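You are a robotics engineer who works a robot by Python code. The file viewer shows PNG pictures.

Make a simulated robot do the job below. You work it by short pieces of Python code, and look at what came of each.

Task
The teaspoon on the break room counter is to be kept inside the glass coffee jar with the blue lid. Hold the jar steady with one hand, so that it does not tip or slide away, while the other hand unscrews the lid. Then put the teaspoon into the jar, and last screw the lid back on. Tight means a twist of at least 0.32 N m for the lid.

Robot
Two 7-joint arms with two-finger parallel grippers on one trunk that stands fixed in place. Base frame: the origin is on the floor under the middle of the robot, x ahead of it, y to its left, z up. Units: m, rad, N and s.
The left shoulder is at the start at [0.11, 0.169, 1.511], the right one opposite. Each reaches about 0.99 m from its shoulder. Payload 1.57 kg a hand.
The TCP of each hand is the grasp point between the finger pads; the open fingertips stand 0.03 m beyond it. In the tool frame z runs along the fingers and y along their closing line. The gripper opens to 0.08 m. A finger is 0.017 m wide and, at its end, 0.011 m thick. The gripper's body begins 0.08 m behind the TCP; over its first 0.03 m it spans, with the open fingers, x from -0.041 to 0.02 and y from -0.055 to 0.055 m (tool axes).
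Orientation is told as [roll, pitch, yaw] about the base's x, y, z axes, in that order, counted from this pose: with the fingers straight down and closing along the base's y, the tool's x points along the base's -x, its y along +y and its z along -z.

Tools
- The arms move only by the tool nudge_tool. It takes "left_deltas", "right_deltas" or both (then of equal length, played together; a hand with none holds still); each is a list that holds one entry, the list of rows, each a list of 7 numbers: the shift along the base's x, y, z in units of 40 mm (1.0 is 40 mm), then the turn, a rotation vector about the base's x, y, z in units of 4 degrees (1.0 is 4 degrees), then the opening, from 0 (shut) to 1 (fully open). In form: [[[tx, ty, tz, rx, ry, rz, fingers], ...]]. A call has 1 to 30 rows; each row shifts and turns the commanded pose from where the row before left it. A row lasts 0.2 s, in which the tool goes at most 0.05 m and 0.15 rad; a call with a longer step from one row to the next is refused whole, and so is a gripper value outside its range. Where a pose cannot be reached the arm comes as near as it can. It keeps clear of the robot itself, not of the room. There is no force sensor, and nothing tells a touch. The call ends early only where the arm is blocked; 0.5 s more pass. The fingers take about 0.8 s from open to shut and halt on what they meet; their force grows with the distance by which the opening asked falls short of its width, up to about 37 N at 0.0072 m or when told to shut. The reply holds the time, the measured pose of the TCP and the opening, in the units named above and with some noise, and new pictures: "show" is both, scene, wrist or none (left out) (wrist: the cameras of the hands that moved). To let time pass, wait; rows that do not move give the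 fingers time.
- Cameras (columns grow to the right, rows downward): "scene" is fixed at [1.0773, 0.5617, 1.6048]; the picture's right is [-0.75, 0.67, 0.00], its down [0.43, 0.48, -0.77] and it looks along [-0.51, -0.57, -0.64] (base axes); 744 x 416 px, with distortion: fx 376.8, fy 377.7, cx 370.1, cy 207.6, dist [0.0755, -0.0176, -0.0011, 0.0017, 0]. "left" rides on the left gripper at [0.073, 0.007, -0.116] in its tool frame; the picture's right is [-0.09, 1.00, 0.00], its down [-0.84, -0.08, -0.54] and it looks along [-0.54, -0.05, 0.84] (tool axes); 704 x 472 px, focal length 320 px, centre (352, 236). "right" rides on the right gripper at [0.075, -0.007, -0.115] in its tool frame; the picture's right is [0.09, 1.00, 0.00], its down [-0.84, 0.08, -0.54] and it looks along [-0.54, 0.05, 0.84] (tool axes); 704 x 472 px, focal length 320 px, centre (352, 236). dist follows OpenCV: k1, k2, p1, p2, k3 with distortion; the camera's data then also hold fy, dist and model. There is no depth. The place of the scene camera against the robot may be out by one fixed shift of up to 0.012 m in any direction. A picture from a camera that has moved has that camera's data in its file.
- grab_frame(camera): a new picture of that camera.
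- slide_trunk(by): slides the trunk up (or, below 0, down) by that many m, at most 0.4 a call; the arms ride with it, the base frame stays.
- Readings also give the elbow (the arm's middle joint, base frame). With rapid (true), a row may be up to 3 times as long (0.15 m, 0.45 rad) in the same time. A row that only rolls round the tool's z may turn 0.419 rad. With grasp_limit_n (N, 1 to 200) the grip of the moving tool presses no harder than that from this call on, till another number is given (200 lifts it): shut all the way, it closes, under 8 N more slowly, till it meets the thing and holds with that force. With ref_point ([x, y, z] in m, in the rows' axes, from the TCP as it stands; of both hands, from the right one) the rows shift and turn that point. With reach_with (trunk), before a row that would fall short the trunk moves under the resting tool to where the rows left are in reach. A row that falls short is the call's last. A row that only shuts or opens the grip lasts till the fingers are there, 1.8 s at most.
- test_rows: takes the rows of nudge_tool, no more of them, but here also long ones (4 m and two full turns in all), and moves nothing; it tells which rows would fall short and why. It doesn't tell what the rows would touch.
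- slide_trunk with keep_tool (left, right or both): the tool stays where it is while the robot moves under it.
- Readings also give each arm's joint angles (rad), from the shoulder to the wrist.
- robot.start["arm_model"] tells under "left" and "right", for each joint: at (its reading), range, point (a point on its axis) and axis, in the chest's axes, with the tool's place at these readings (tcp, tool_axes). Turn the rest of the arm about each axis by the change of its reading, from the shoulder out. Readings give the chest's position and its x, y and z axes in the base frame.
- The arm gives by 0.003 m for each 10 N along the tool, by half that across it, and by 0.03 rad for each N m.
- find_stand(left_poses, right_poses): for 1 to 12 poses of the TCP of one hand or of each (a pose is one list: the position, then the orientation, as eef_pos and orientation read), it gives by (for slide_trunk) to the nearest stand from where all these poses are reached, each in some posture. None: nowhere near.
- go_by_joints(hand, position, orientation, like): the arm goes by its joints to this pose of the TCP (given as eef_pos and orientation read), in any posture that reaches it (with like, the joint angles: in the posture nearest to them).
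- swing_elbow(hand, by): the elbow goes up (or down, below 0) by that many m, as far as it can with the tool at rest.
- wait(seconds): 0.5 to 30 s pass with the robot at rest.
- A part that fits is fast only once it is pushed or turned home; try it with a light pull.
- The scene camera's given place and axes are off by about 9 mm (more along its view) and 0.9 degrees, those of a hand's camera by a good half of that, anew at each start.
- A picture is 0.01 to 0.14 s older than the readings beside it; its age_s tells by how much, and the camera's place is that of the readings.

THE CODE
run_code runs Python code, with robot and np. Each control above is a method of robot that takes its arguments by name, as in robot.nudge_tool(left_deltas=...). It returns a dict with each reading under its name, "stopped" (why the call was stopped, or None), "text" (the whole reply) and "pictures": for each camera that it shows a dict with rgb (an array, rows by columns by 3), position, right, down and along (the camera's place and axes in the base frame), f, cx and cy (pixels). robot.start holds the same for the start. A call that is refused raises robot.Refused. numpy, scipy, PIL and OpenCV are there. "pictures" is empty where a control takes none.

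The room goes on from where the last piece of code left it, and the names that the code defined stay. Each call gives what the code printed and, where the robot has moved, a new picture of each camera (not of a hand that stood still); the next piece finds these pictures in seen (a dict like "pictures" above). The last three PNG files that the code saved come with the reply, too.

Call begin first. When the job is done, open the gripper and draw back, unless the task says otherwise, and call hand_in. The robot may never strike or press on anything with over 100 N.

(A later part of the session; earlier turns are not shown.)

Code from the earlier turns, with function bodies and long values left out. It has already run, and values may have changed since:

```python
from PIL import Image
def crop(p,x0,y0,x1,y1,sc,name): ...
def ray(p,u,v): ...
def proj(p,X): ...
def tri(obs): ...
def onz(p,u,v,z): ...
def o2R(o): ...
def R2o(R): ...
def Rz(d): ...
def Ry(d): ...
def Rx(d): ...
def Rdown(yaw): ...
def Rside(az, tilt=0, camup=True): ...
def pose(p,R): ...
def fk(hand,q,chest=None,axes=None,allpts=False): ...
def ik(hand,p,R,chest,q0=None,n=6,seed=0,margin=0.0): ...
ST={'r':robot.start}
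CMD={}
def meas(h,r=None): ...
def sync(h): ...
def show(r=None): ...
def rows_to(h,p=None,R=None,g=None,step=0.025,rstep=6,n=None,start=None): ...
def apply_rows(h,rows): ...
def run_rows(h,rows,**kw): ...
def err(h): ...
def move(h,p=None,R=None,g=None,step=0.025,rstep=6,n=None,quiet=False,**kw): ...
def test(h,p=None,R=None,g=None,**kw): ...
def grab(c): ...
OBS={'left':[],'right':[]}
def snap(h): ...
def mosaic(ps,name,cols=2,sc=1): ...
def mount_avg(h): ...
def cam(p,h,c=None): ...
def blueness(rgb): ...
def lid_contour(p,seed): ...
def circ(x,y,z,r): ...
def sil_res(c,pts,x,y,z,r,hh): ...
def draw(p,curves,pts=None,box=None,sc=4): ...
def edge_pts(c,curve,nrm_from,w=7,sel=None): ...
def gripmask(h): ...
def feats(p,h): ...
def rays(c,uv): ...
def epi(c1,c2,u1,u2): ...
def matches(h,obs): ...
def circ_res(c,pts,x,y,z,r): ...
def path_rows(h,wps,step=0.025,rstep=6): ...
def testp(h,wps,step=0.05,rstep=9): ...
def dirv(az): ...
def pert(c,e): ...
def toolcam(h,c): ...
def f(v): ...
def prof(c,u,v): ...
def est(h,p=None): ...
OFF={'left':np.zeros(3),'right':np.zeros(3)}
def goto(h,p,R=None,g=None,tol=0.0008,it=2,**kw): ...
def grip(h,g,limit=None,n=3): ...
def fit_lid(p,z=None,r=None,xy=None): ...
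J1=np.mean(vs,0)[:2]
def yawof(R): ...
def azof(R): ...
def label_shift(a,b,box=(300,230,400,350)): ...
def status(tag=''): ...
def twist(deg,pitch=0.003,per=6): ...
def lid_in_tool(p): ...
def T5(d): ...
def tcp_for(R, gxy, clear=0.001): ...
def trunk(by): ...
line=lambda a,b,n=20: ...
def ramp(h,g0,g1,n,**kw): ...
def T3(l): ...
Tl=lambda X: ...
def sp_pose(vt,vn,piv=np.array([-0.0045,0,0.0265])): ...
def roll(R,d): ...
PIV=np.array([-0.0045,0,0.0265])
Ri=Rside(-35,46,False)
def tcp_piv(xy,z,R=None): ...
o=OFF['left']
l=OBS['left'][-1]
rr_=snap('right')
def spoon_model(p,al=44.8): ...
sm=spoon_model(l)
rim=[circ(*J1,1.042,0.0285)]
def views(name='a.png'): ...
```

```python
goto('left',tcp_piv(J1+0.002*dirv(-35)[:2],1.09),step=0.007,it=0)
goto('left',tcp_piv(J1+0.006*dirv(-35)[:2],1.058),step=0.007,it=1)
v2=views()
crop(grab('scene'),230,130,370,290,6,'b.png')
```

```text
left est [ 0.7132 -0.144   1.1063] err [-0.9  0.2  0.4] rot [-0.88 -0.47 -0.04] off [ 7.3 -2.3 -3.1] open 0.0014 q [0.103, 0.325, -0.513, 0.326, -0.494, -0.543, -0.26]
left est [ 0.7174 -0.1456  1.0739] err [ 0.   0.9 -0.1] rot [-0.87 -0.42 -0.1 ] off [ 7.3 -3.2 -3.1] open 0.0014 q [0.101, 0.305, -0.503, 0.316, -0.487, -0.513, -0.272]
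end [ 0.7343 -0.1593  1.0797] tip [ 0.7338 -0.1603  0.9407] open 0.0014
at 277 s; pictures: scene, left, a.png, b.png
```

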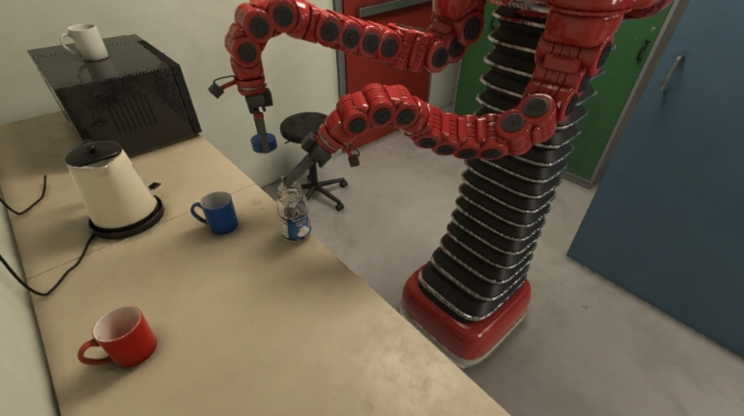

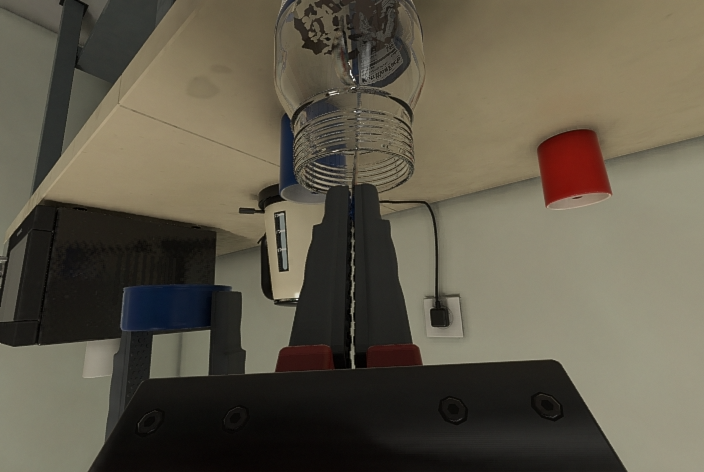

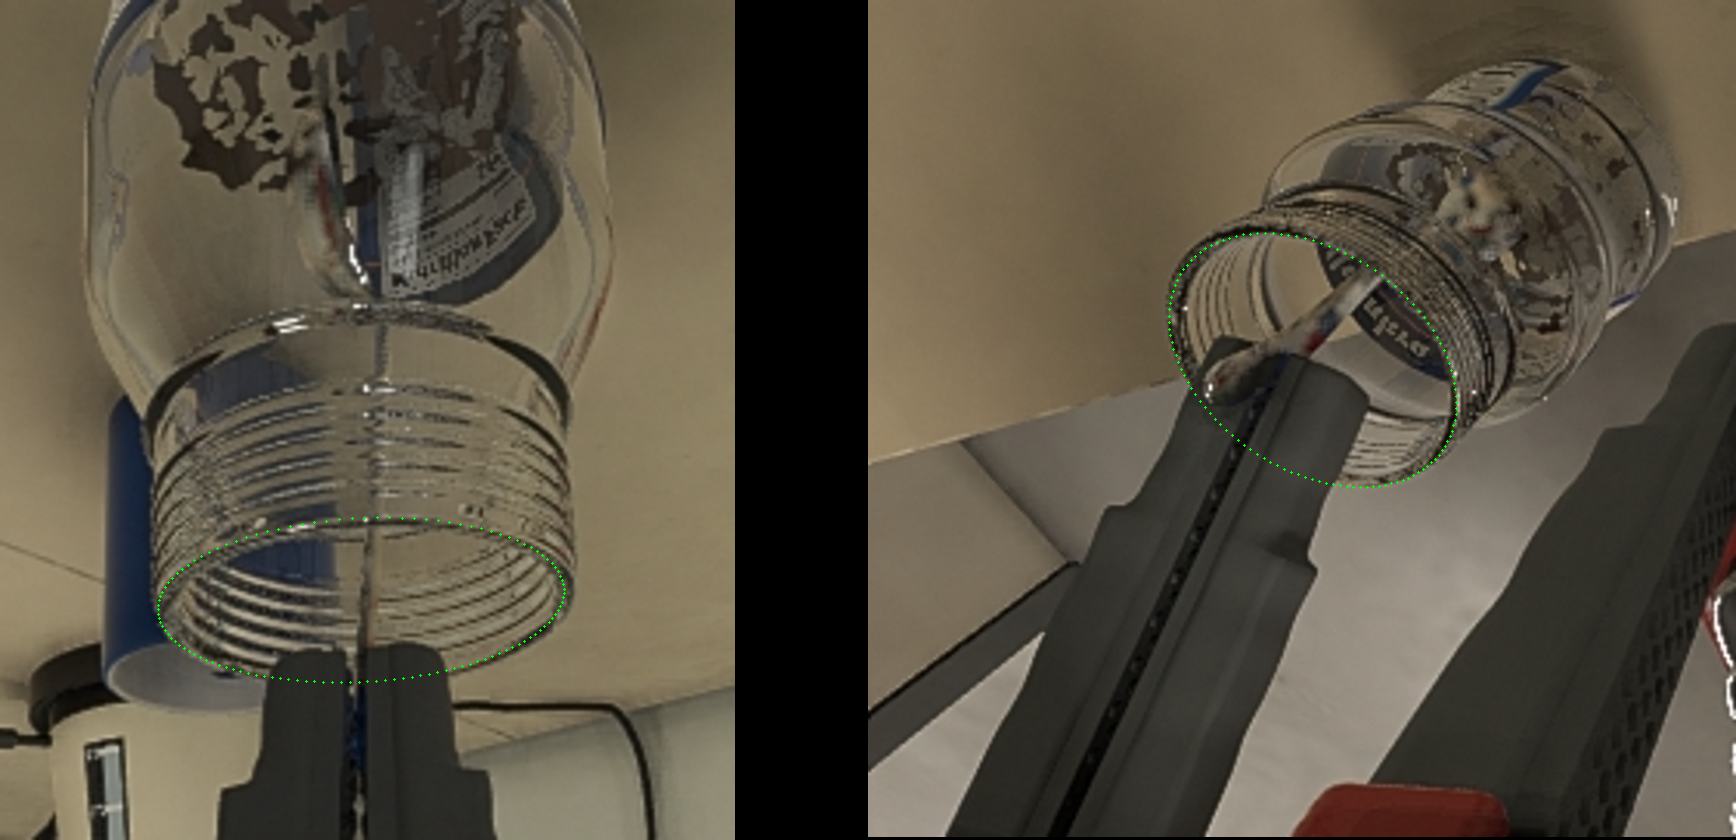

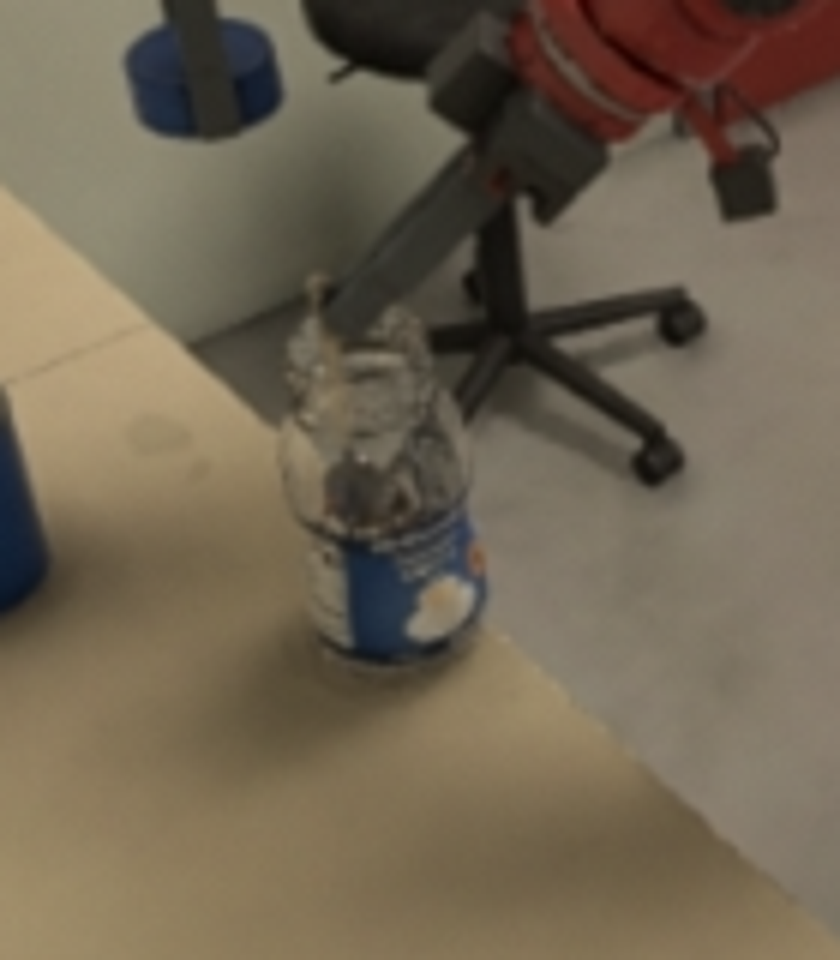

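```python
goto('left',tcp_piv(J1+0.007*dirv(-35)[:2],1.041),step=0.004,it=0)
v3=views()
print(label_shift(v2[1],v3[1],(160,75,260,140)))
```

```text
left est [ 0.7186 -0.1477  1.0573] err [ 0.4 -0.5  0.3] rot [-0.89 -0.45 -0.1 ] off [ 7.3 -3.2 -3.1] open 0.0014 q [0.101, 0.295, -0.496, 0.311, -0.483, -0.497, -0.279]
end [ 0.7365 -0.1602  1.0627] tip [ 0.736  -0.1612  0.9237] open 0.0014
(0.01, -0.04, 0.83)
at 280 s; pictures: scene, left, a.png
```

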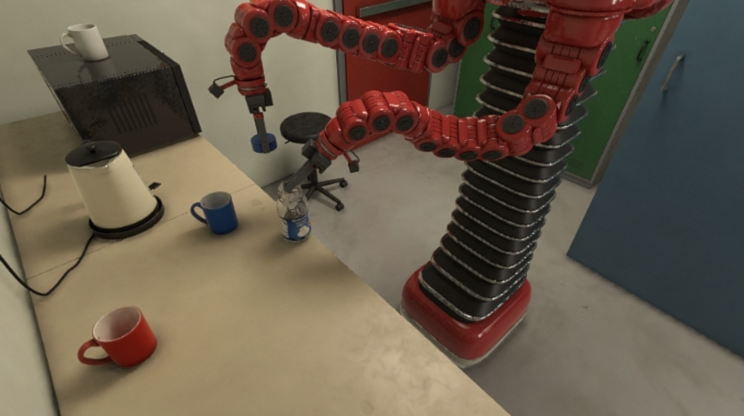

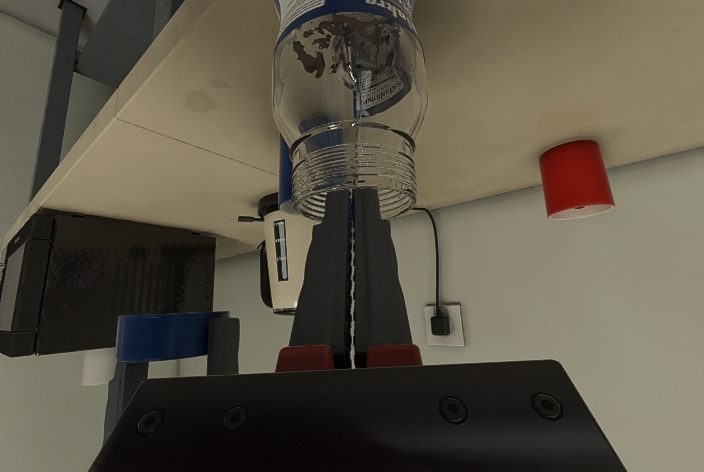

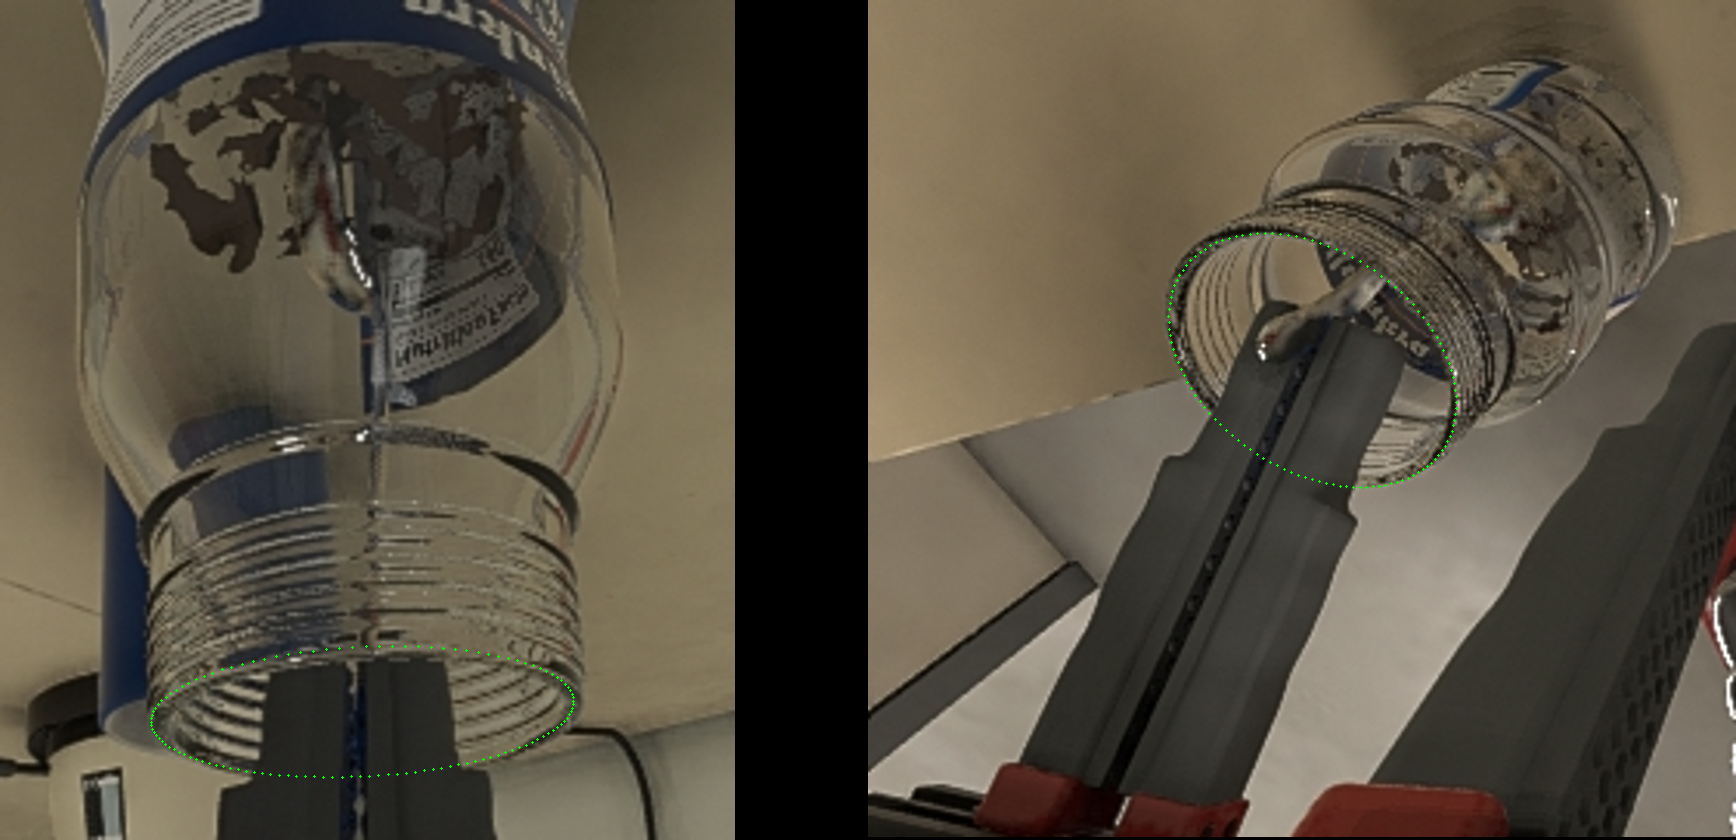

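```python
grip('left',0.09,n=4);robot.wait(seconds=1)
v4=views()
print(label_shift(v3[1],v4[1],(160,75,260,140)))
```

```text
left opening 0.0063 [ 0.7172 -0.1469  1.057 ] [ -0.57 -44.81 -34.61]
end [ 0.7361 -0.1593  1.0628] tip [ 0.7355 -0.1602  0.9238] open 0.0063
(-0.02, -0.02, 0.87)
at 287 s; pictures: scene, left, a.png
```

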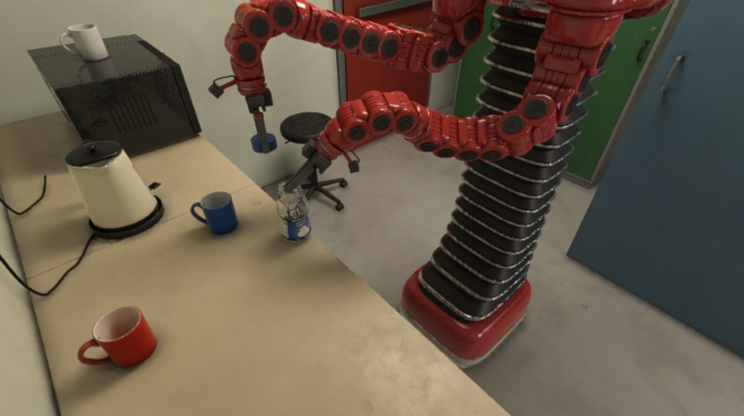

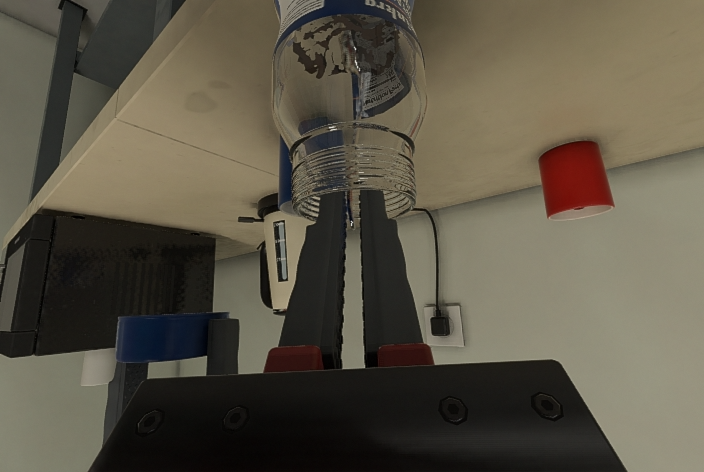

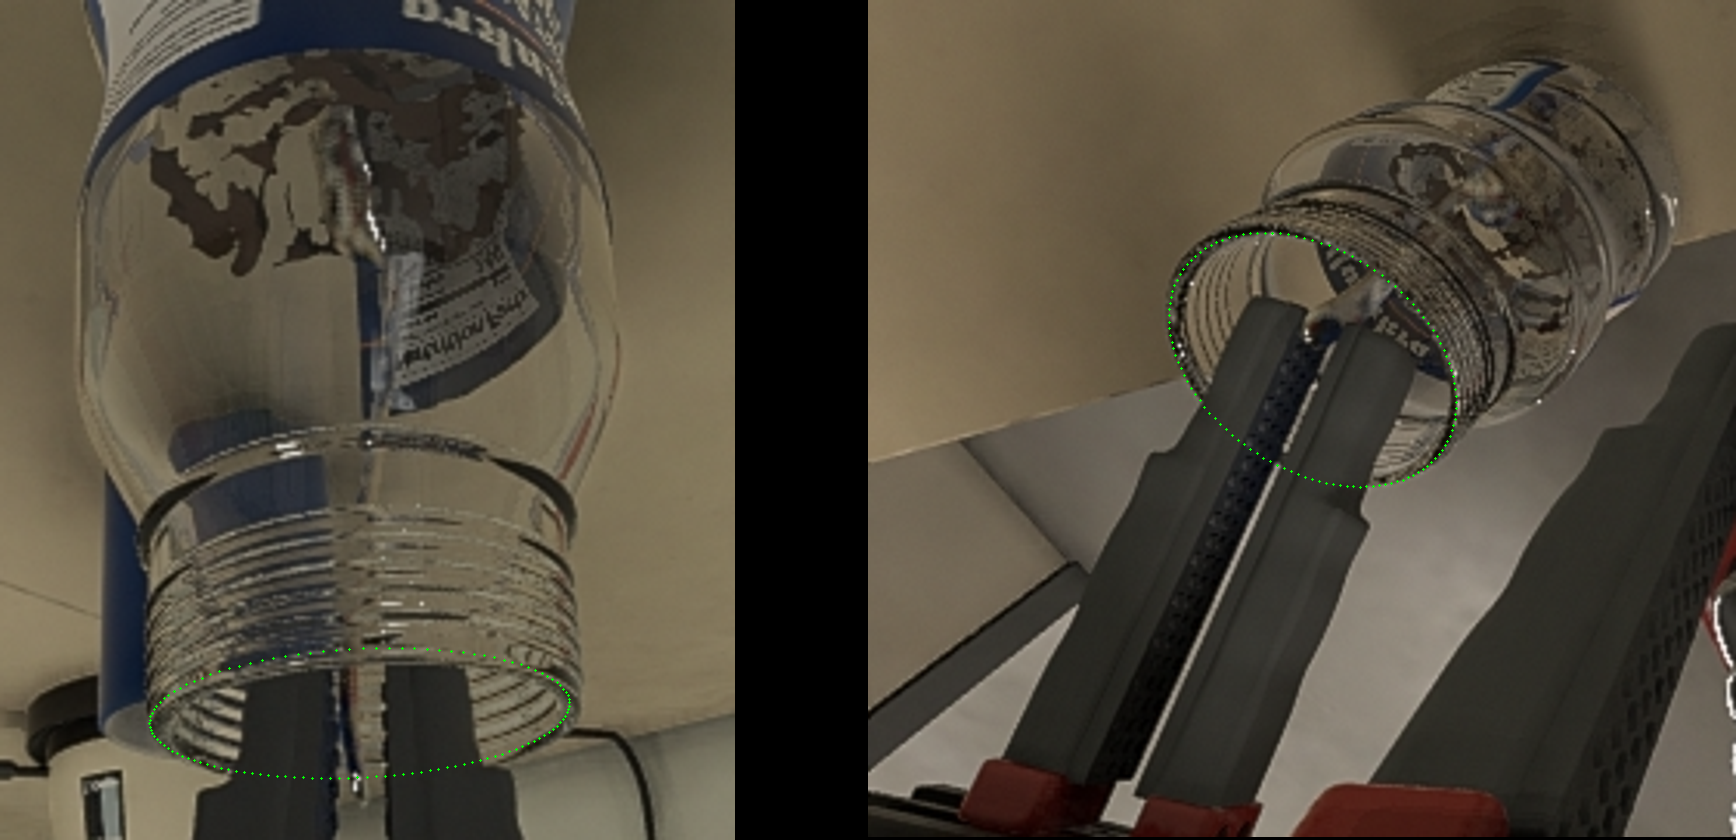

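```python
print(tri([(cam(v4[0],'left'),250+357/3.5,797/3.5),(cam(v4[1],'right'),(1315-868)/3.1,60+340/3.1)]))
grip('left',0.15,n=4);robot.wait(seconds=1)
v5=views()
print(label_shift(v3[1],v5[1],(160,75,260,140)))
```

```text
(array([ 0.738 , -0.1637,  1.0491]), [0.0009, 0.0009])
left opening 0.0117 [ 0.7169 -0.1474  1.057 ] [ -0.63 -44.75 -34.55]
end [ 0.7354 -0.1593  1.062 ] tip [ 0.7346 -0.16    0.923 ] open 0.0117
(-0.02, -0.04, 0.85)
at 294 s; pictures: scene, left, a.png
```

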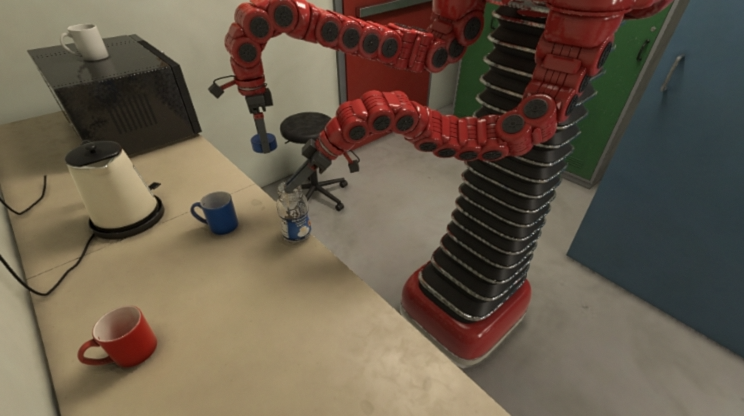

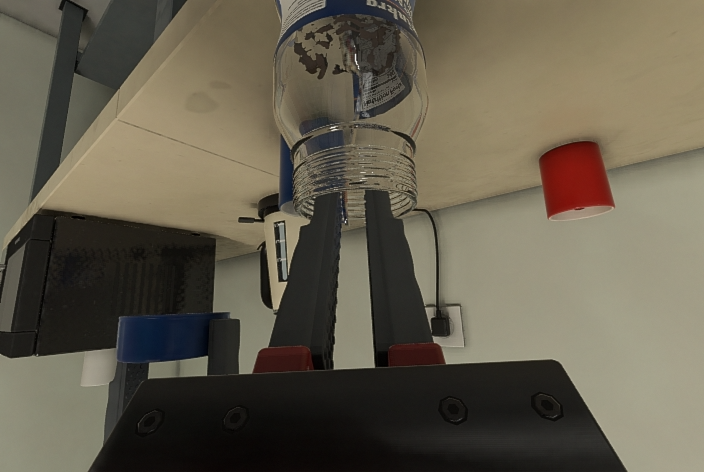

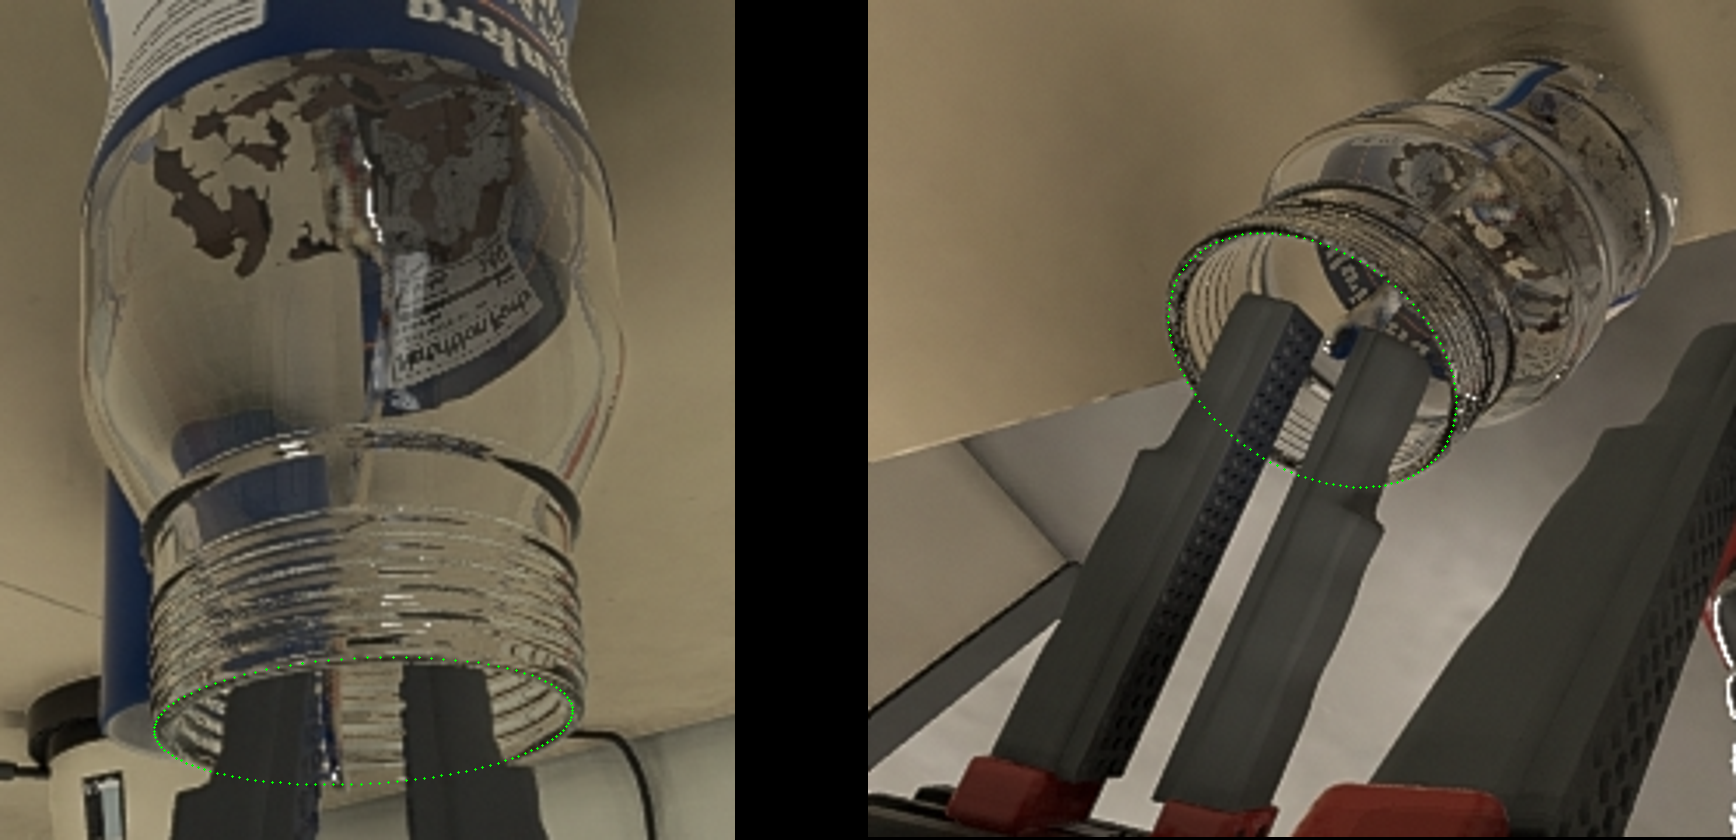

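```python
move('left',CMD['left'][0]+np.array([0,0,0.012])-0.002*dirv(-35),step=0.003)
v6=views('b.png')
move('left',CMD['left'][0]+np.array([0,0,0.02])-0.02*dirv(-35),step=0.006)
robot.wait(seconds=1)
v7=views()
```

```text
left at [ 0.7154 -0.1469  1.0696] err mm [-8.5  2.3  3.7] deg [-0.8  -0.22 -0.18] open 0.0117 q [0.096, 0.302, -0.499, 0.318, -0.489, -0.511, -0.274]
end [ 0.7338 -0.1587  1.0746] tip [ 0.7329 -0.1596  0.9357] open 0.0117
left at [ 0.7001 -0.1359  1.0885] err mm [-7.4  1.8  2.6] deg [-0.86 -0.31 -0.07] open 0.0117 q [0.051, 0.29, -0.513, 0.363, -0.555, -0.552, -0.346]
end [ 0.7185 -0.147   1.0943] tip [ 0.7176 -0.1478  0.9553] open 0.0117
at 304 s; pictures: scene, left, b.png, a.png
```

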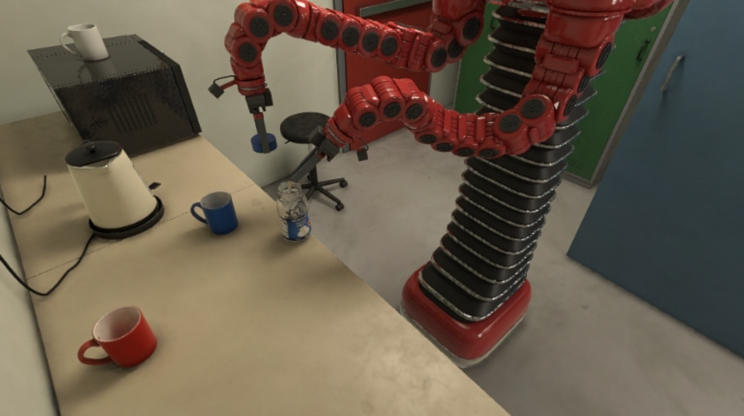

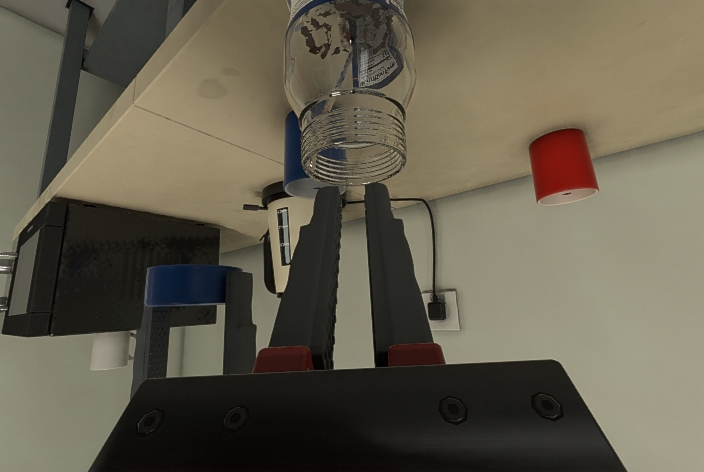

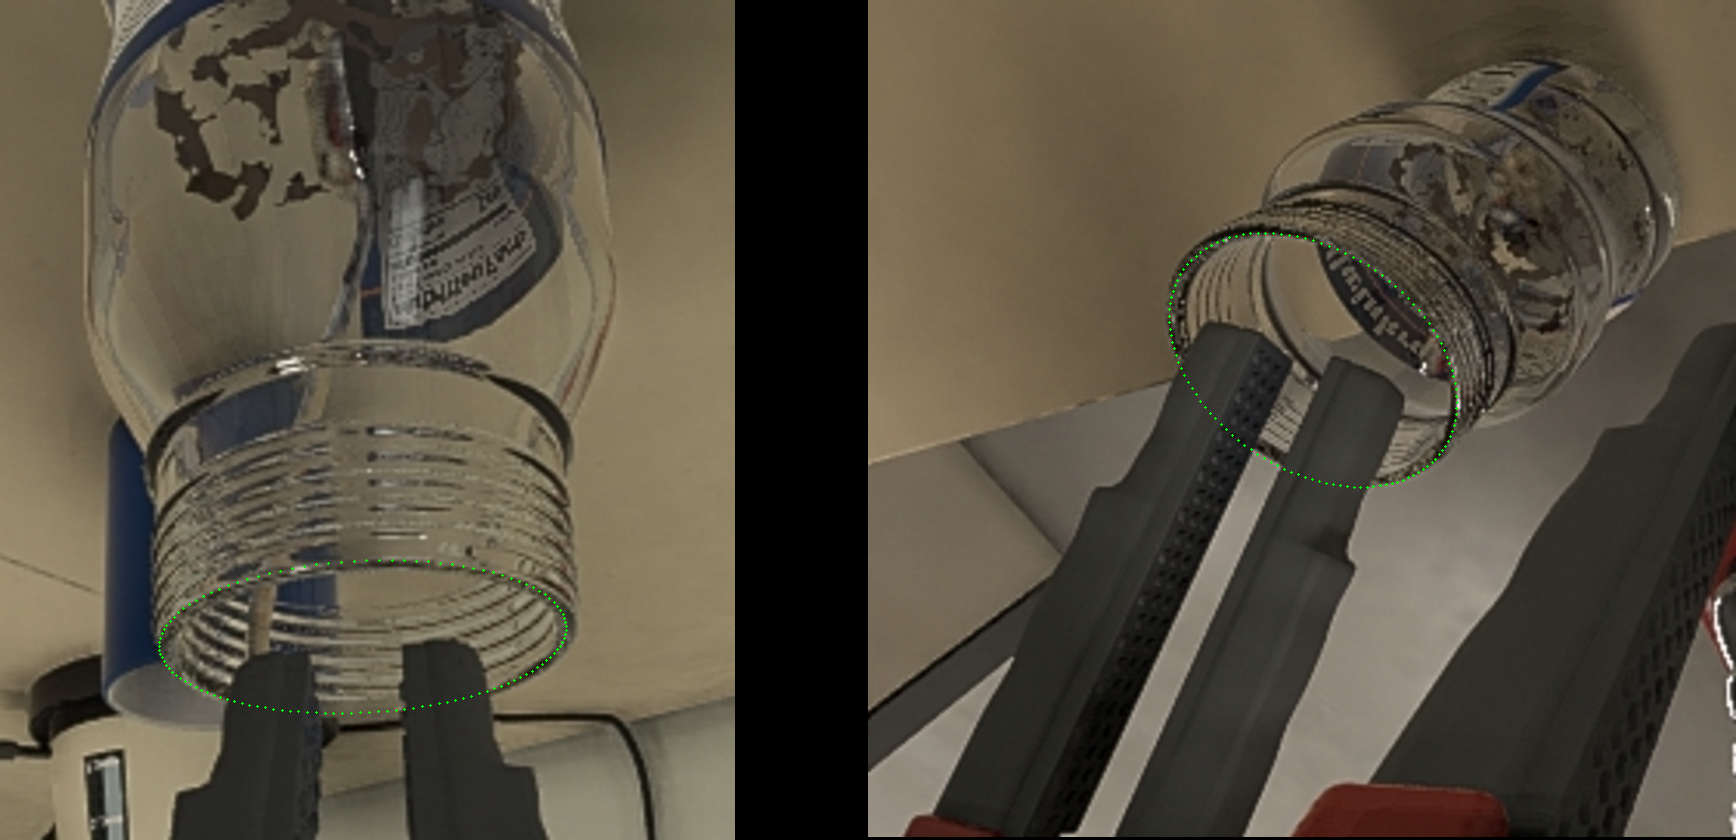

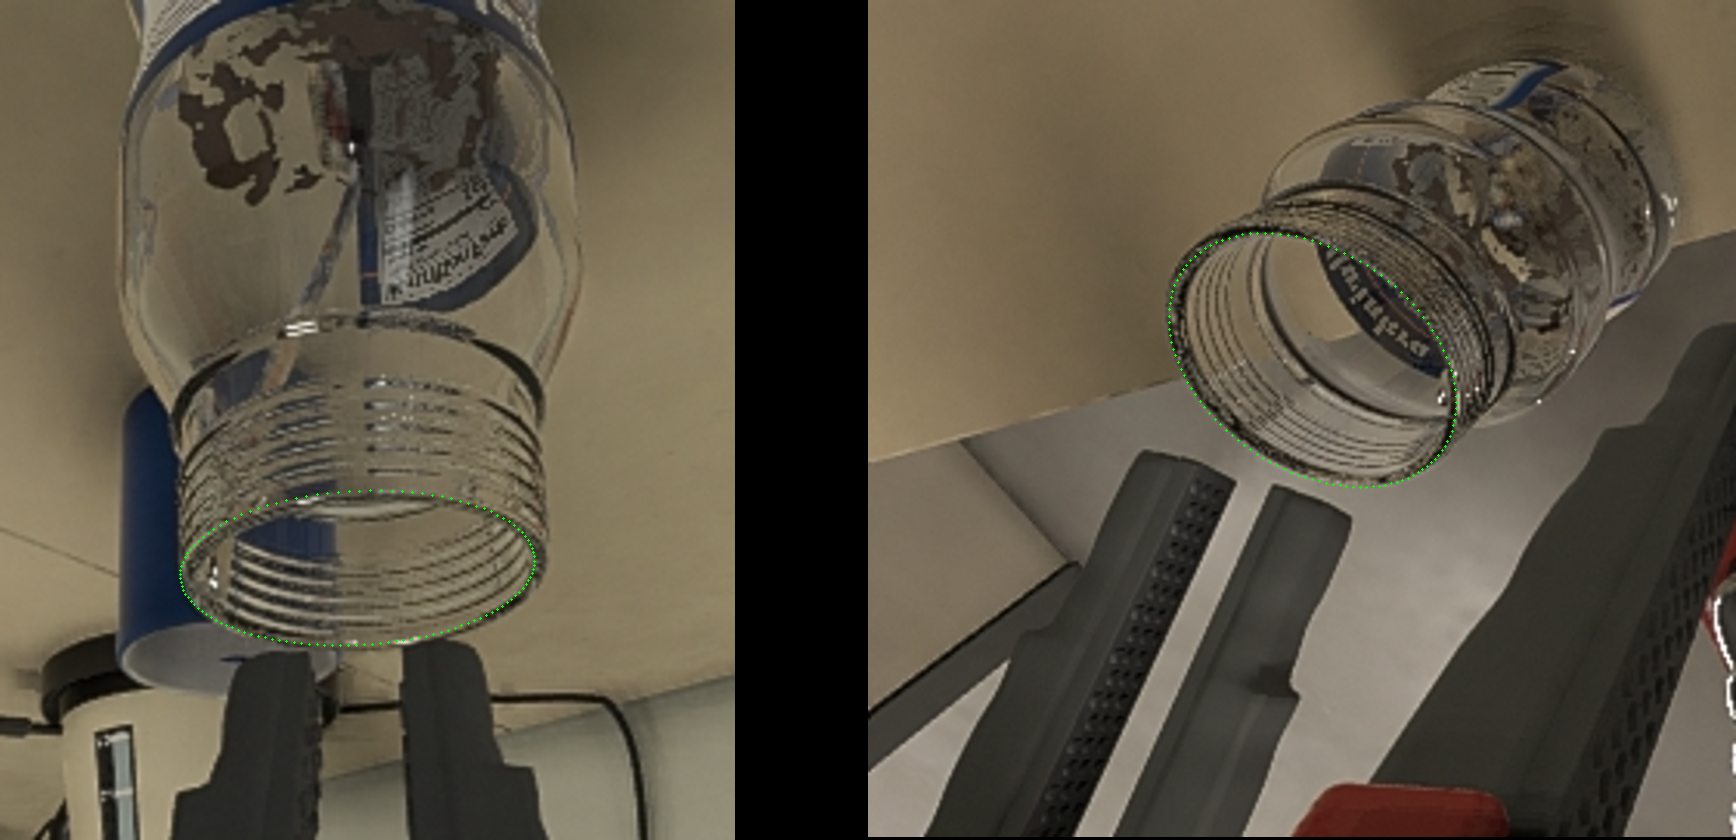

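```python
print(tri([(cam(v7[0],'left'),250+215/3.5,592/3.5),(cam(v7[1],'right'),(1443-868)/3.1,60+403/3.1)]))
Rv=Rside(-35,35,False)
pv=np.r_[J1,1.065]-0.06*dirv(-35)
r=testp('left',[(pv+OFF['left'],Rv)])
if 'every' in r['text']:
    move('left',pv+OFF['left'],Rv,step=0.008,rstep=3);sv=snap('left');c=cam(sv,'left');print(c['position'])
    m=proj(c,np.r_[J1,1.0])[0].astype(int);print(m)
    Image.fromarray(draw(c,rim,None,(250,0,460,240),5)[::-1,::-1]).save('a.png')
```

```text
(array([ 0.7171, -0.1763,  1.0416]), [0.0009, 0.0009])
2 every row is in reach
left at [ 0.681  -0.1224  1.0654] err mm [-7.4  1.9  3.5] deg [-0.93 -0.48 -0.43] open 0.0117 q [-0.058, 0.188, -0.532, 0.452, -0.555, -0.49, -0.613]
[ 0.5731 -0.0384  1.0702]
[353 128]
at 308 s; pictures: scene, left, a.png
```

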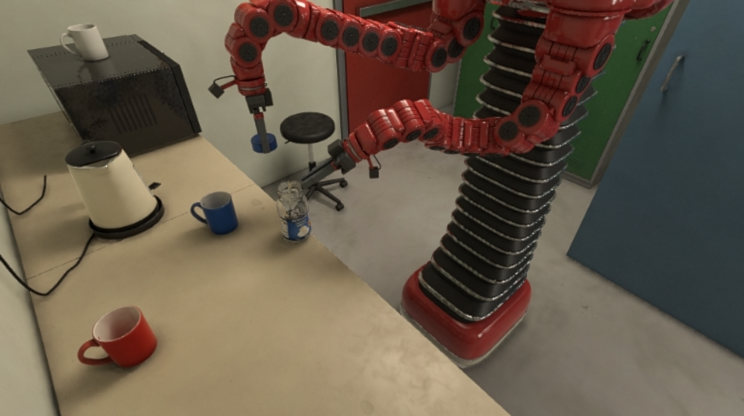

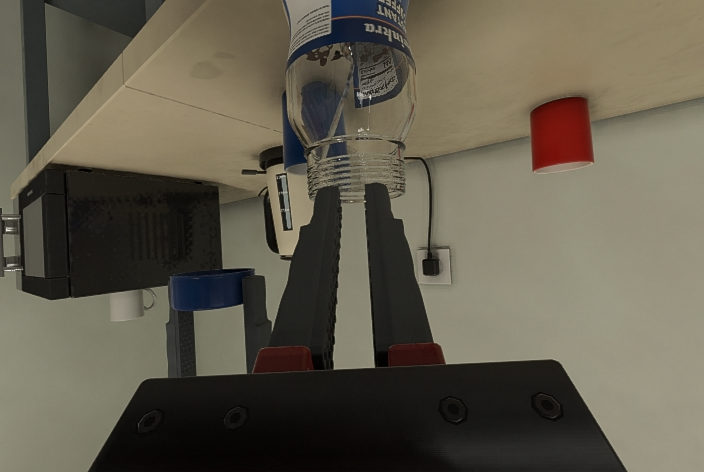

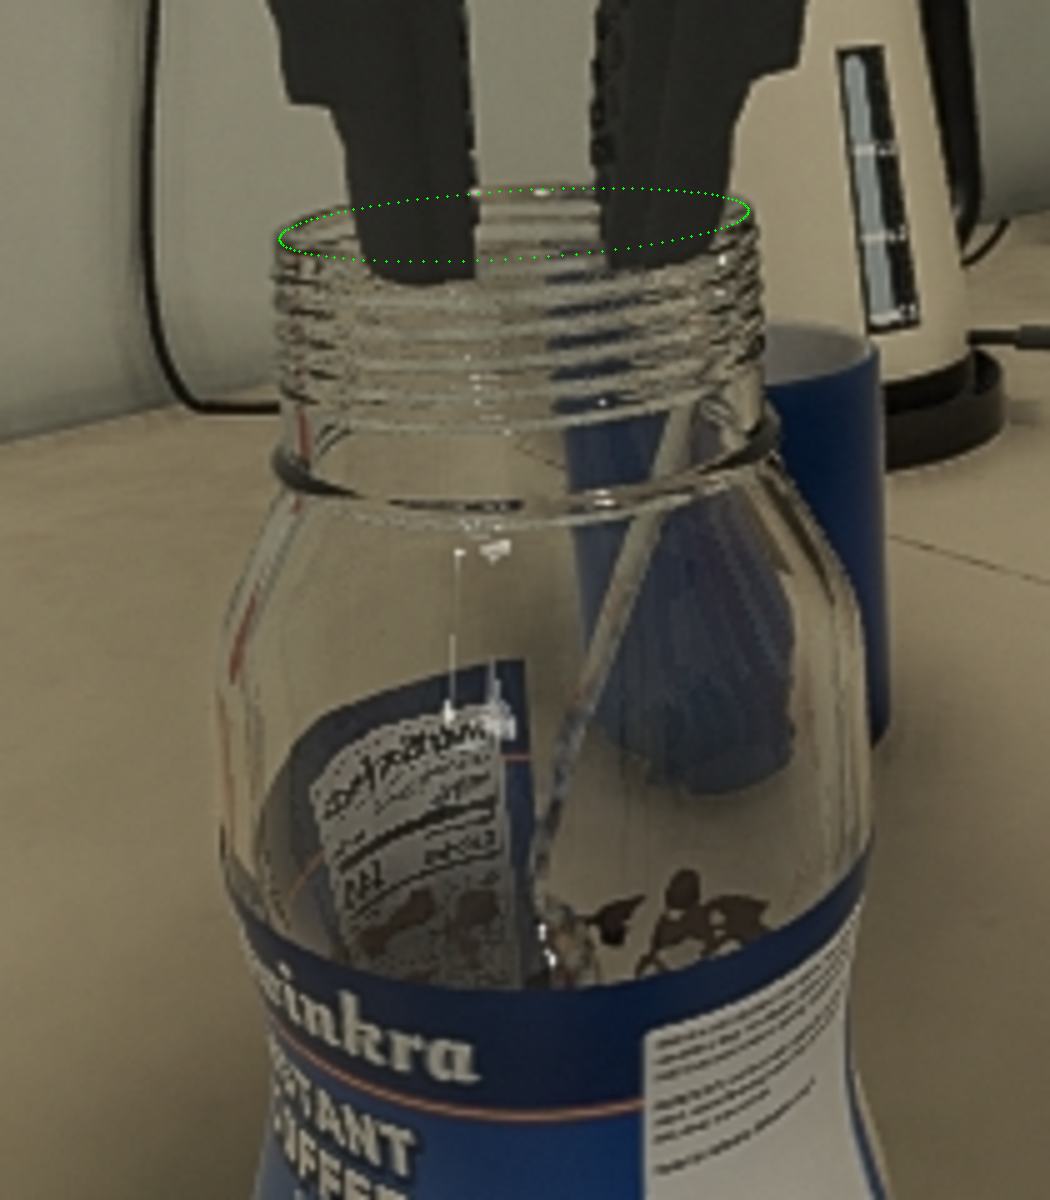

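```python
move('left',CMD['left'][0]-0.02*dirv(-35)+[0,0,0.003],step=0.005)
grip('left',1.0,n=2)
sv2=snap('left')
Rv=Rside(-35,22,False);pv=np.r_[J1,1.075]-0.07*dirv(-35)
r=testp('left',[(pv+OFF['left'],Rv)])
if 'every' in r['text']:
    move('left',pv+OFF['left'],Rv,step=0.008,rstep=3)
sv3=snap('left');print(cam(sv3,'left')['position'])
ims=[]
for s_ in(sv2,sv3):
    c=cam(s_,'left');m=proj(c,np.r_[J1,1.0])[0].astype(int);bx_=(int(m[0])-75,max(0,int(m[1])-130),int(m[0])+75,int(m[1])+90);print(bx_)
    ims.append(draw(c,[],None,bx_,5.5)[::-1,::-1])
mosaic(ims,'a.png')
c=cam(sv,'left');o_,d_=ray(c,323.4,66)
for z in(0.885,0.895,0.905): X=onz(c,323.4,66,z);print(z,np.linalg.norm(X[:2]-J1))
```

```text
left at [ 0.6633 -0.1103  1.068 ] err mm [-8.7  2.5  3.1] deg [-1.05 -0.6  -0.25] open 0.0117 q [-0.129, 0.178, -0.525, 0.494, -0.574, -0.515, -0.668]
left opening 0.0796 [ 0.663  -0.1107  1.0689] [ -0.8  -55.92 -34.55]
2 every row is in reach
left at [ 0.6739 -0.1149  1.0749] err mm [-6.3  3.6  3. ] deg [-0.74 -0.48 -0.23] open 0.0796 q [-0.122, 0.133, -0.508, 0.497, -0.335, -0.431, -0.759]
[ 0.5663 -0.0327  1.0494]
(278, 4, 428, 224)
(272, 0, 422, 175)
0.885 0.13653512705530246
0.895 0.11881289172425338
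0.905 0.10114107249051156
at 314 s; pictures: scene, left, a.png
```

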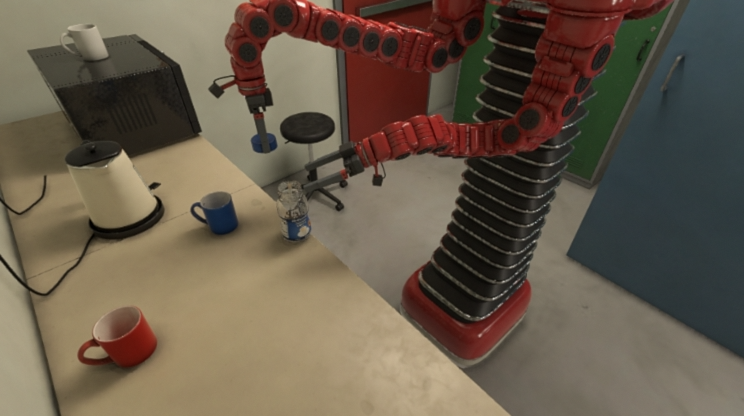

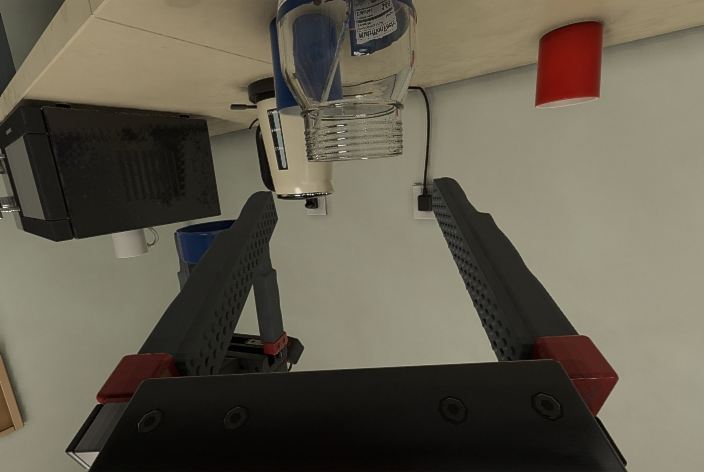

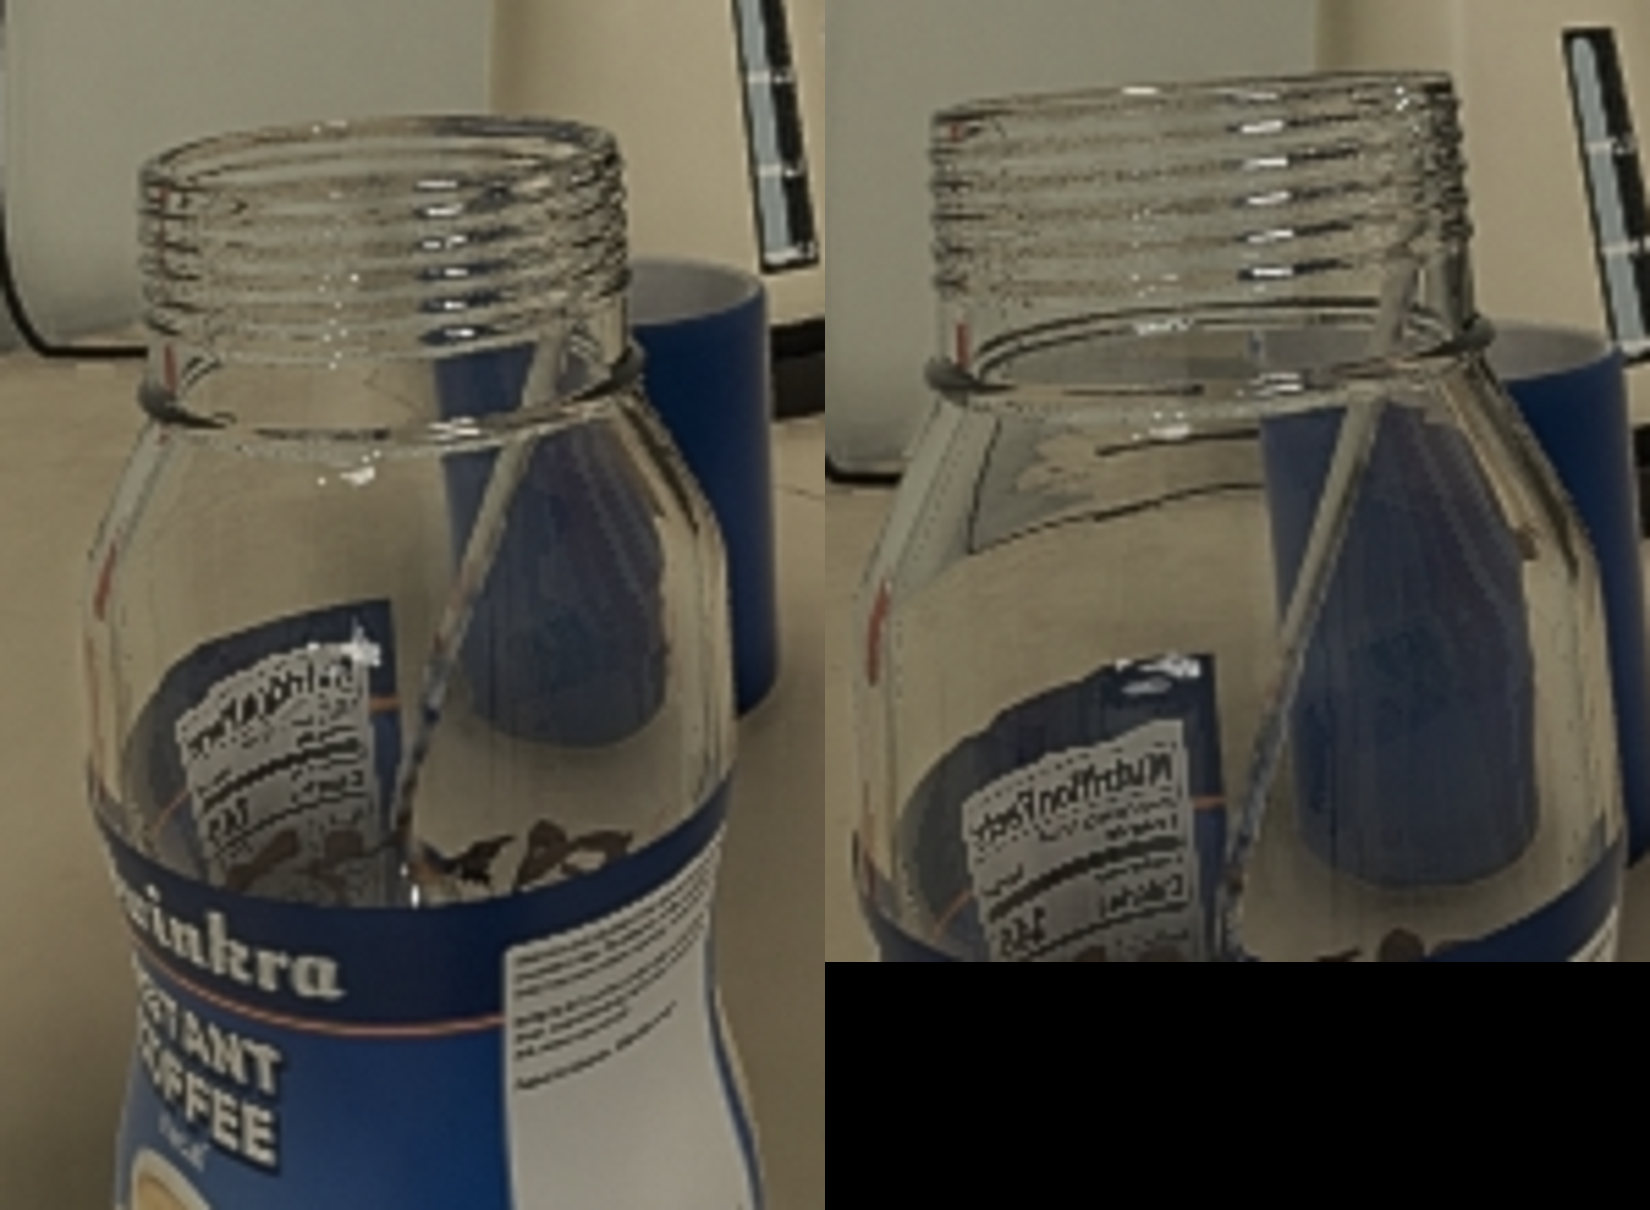

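```python
pv=np.r_[J1,1.06]+np.array([-0.05,0.16,0])
r=testp('left',[(CMD['left'][0]+[-0.02,0.05,0],Rv),(pv+OFF['left'],Rv)])
move('left',CMD['left'][0]+[-0.02,0.05,0],Rv,step=0.012);move('left',pv+OFF['left'],Rv,step=0.015)
OFF['right']=CMD['right'][0]-est('right')[0];print(OFF['right'])
testp('right',[(np.array([0.685,-0.2,1.125])+OFF['right'],Rdown(160)),(np.array([0.68,-0.135,1.115])+OFF['right'],Rdown(160))])
```

```text
4 every row is in reach
left at [ 0.6517 -0.066   1.076 ] err mm [-8.5  2.5  4.1] deg [-0.82 -0.56 -0.28] open 0.0796 q [-0.141, 0.108, -0.485, 0.564, -0.26, -0.496, -0.845]
left at [0.6796 0.0035 1.0608] err mm [-7.9  2.2  3.9] deg [-0.71 -0.5  -0.3 ] open 0.0796 q [0.131, 0.103, -0.48, 0.536, -0.086, -0.522, -0.932]
[-0.0063  0.0037  0.0015]
4 every row is in reach
at 319 s; pictures: scene, left
```

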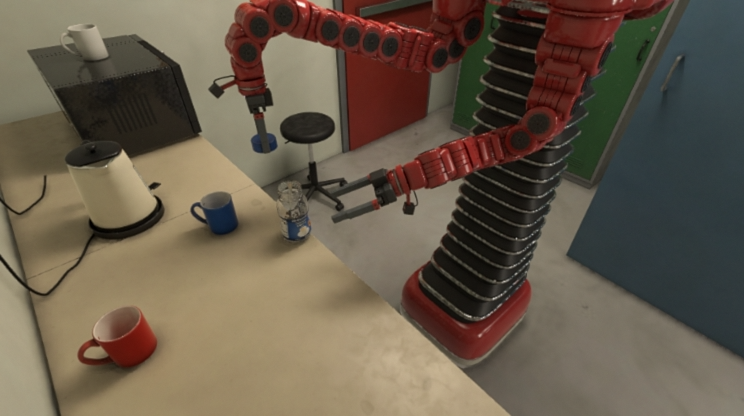

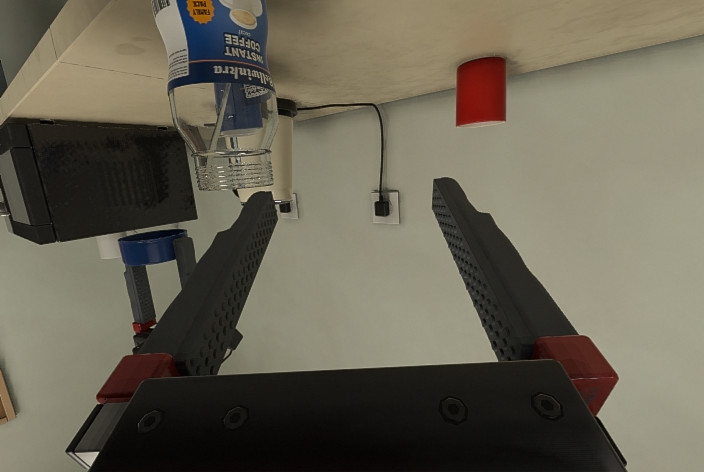

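```python
move('right',np.array([0.69,-0.21,1.12])+OFF['right'],step=0.015)
goto('right',[0.672,-0.14,1.115],step=0.012,it=0);t1=OBS['right'][-1]
goto('right',[0.69,-0.155,1.115],step=0.012,it=0);t2=OBS['right'][-1]
ims=[]
for s_ in(t1,t2):
    c=cam(s_,'right');m=proj(c,np.r_[J1,1.03])[0].astype(int);bx_=(int(m[0])-75,0,int(m[0])+75,160);print(bx_,c['position'])
    ims.append(draw(c,[],None,bx_,6))
mosaic(ims,'a.png')
```

```text
right at [ 0.6872 -0.2105  1.1192] err mm [ 3.5 -4.2 -2.3] deg [ 0.15  0.07 -0.09] open 0.0643 q [0.641, 0.595, -0.368, 0.093, 0.171, -0.698, -2.625]
right est [ 0.6695 -0.1405  1.1141] err [-2.5 -0.5 -0.9] rot [ 0.21  0.02 -0.07] off [-6.3  3.7  1.5] open 0.0643 q [0.684, 0.597, -0.471, 0.101, 0.206, -0.698, -2.44]
right est [ 0.6866 -0.1552  1.1134] err [-3.4 -0.2 -1.6] rot [ 0.15  0.08 -0.02] off [-6.3  3.7  1.5] open 0.0643 q [0.599, 0.616, -0.4, 0.063, 0.222, -0.67, -2.515]
(280, 0, 430, 160) [ 0.7341 -0.1553  1.2283]
(262, 0, 412, 160) [ 0.7513 -0.1698  1.2275]
at 325 s; pictures: scene, right, a.png
```

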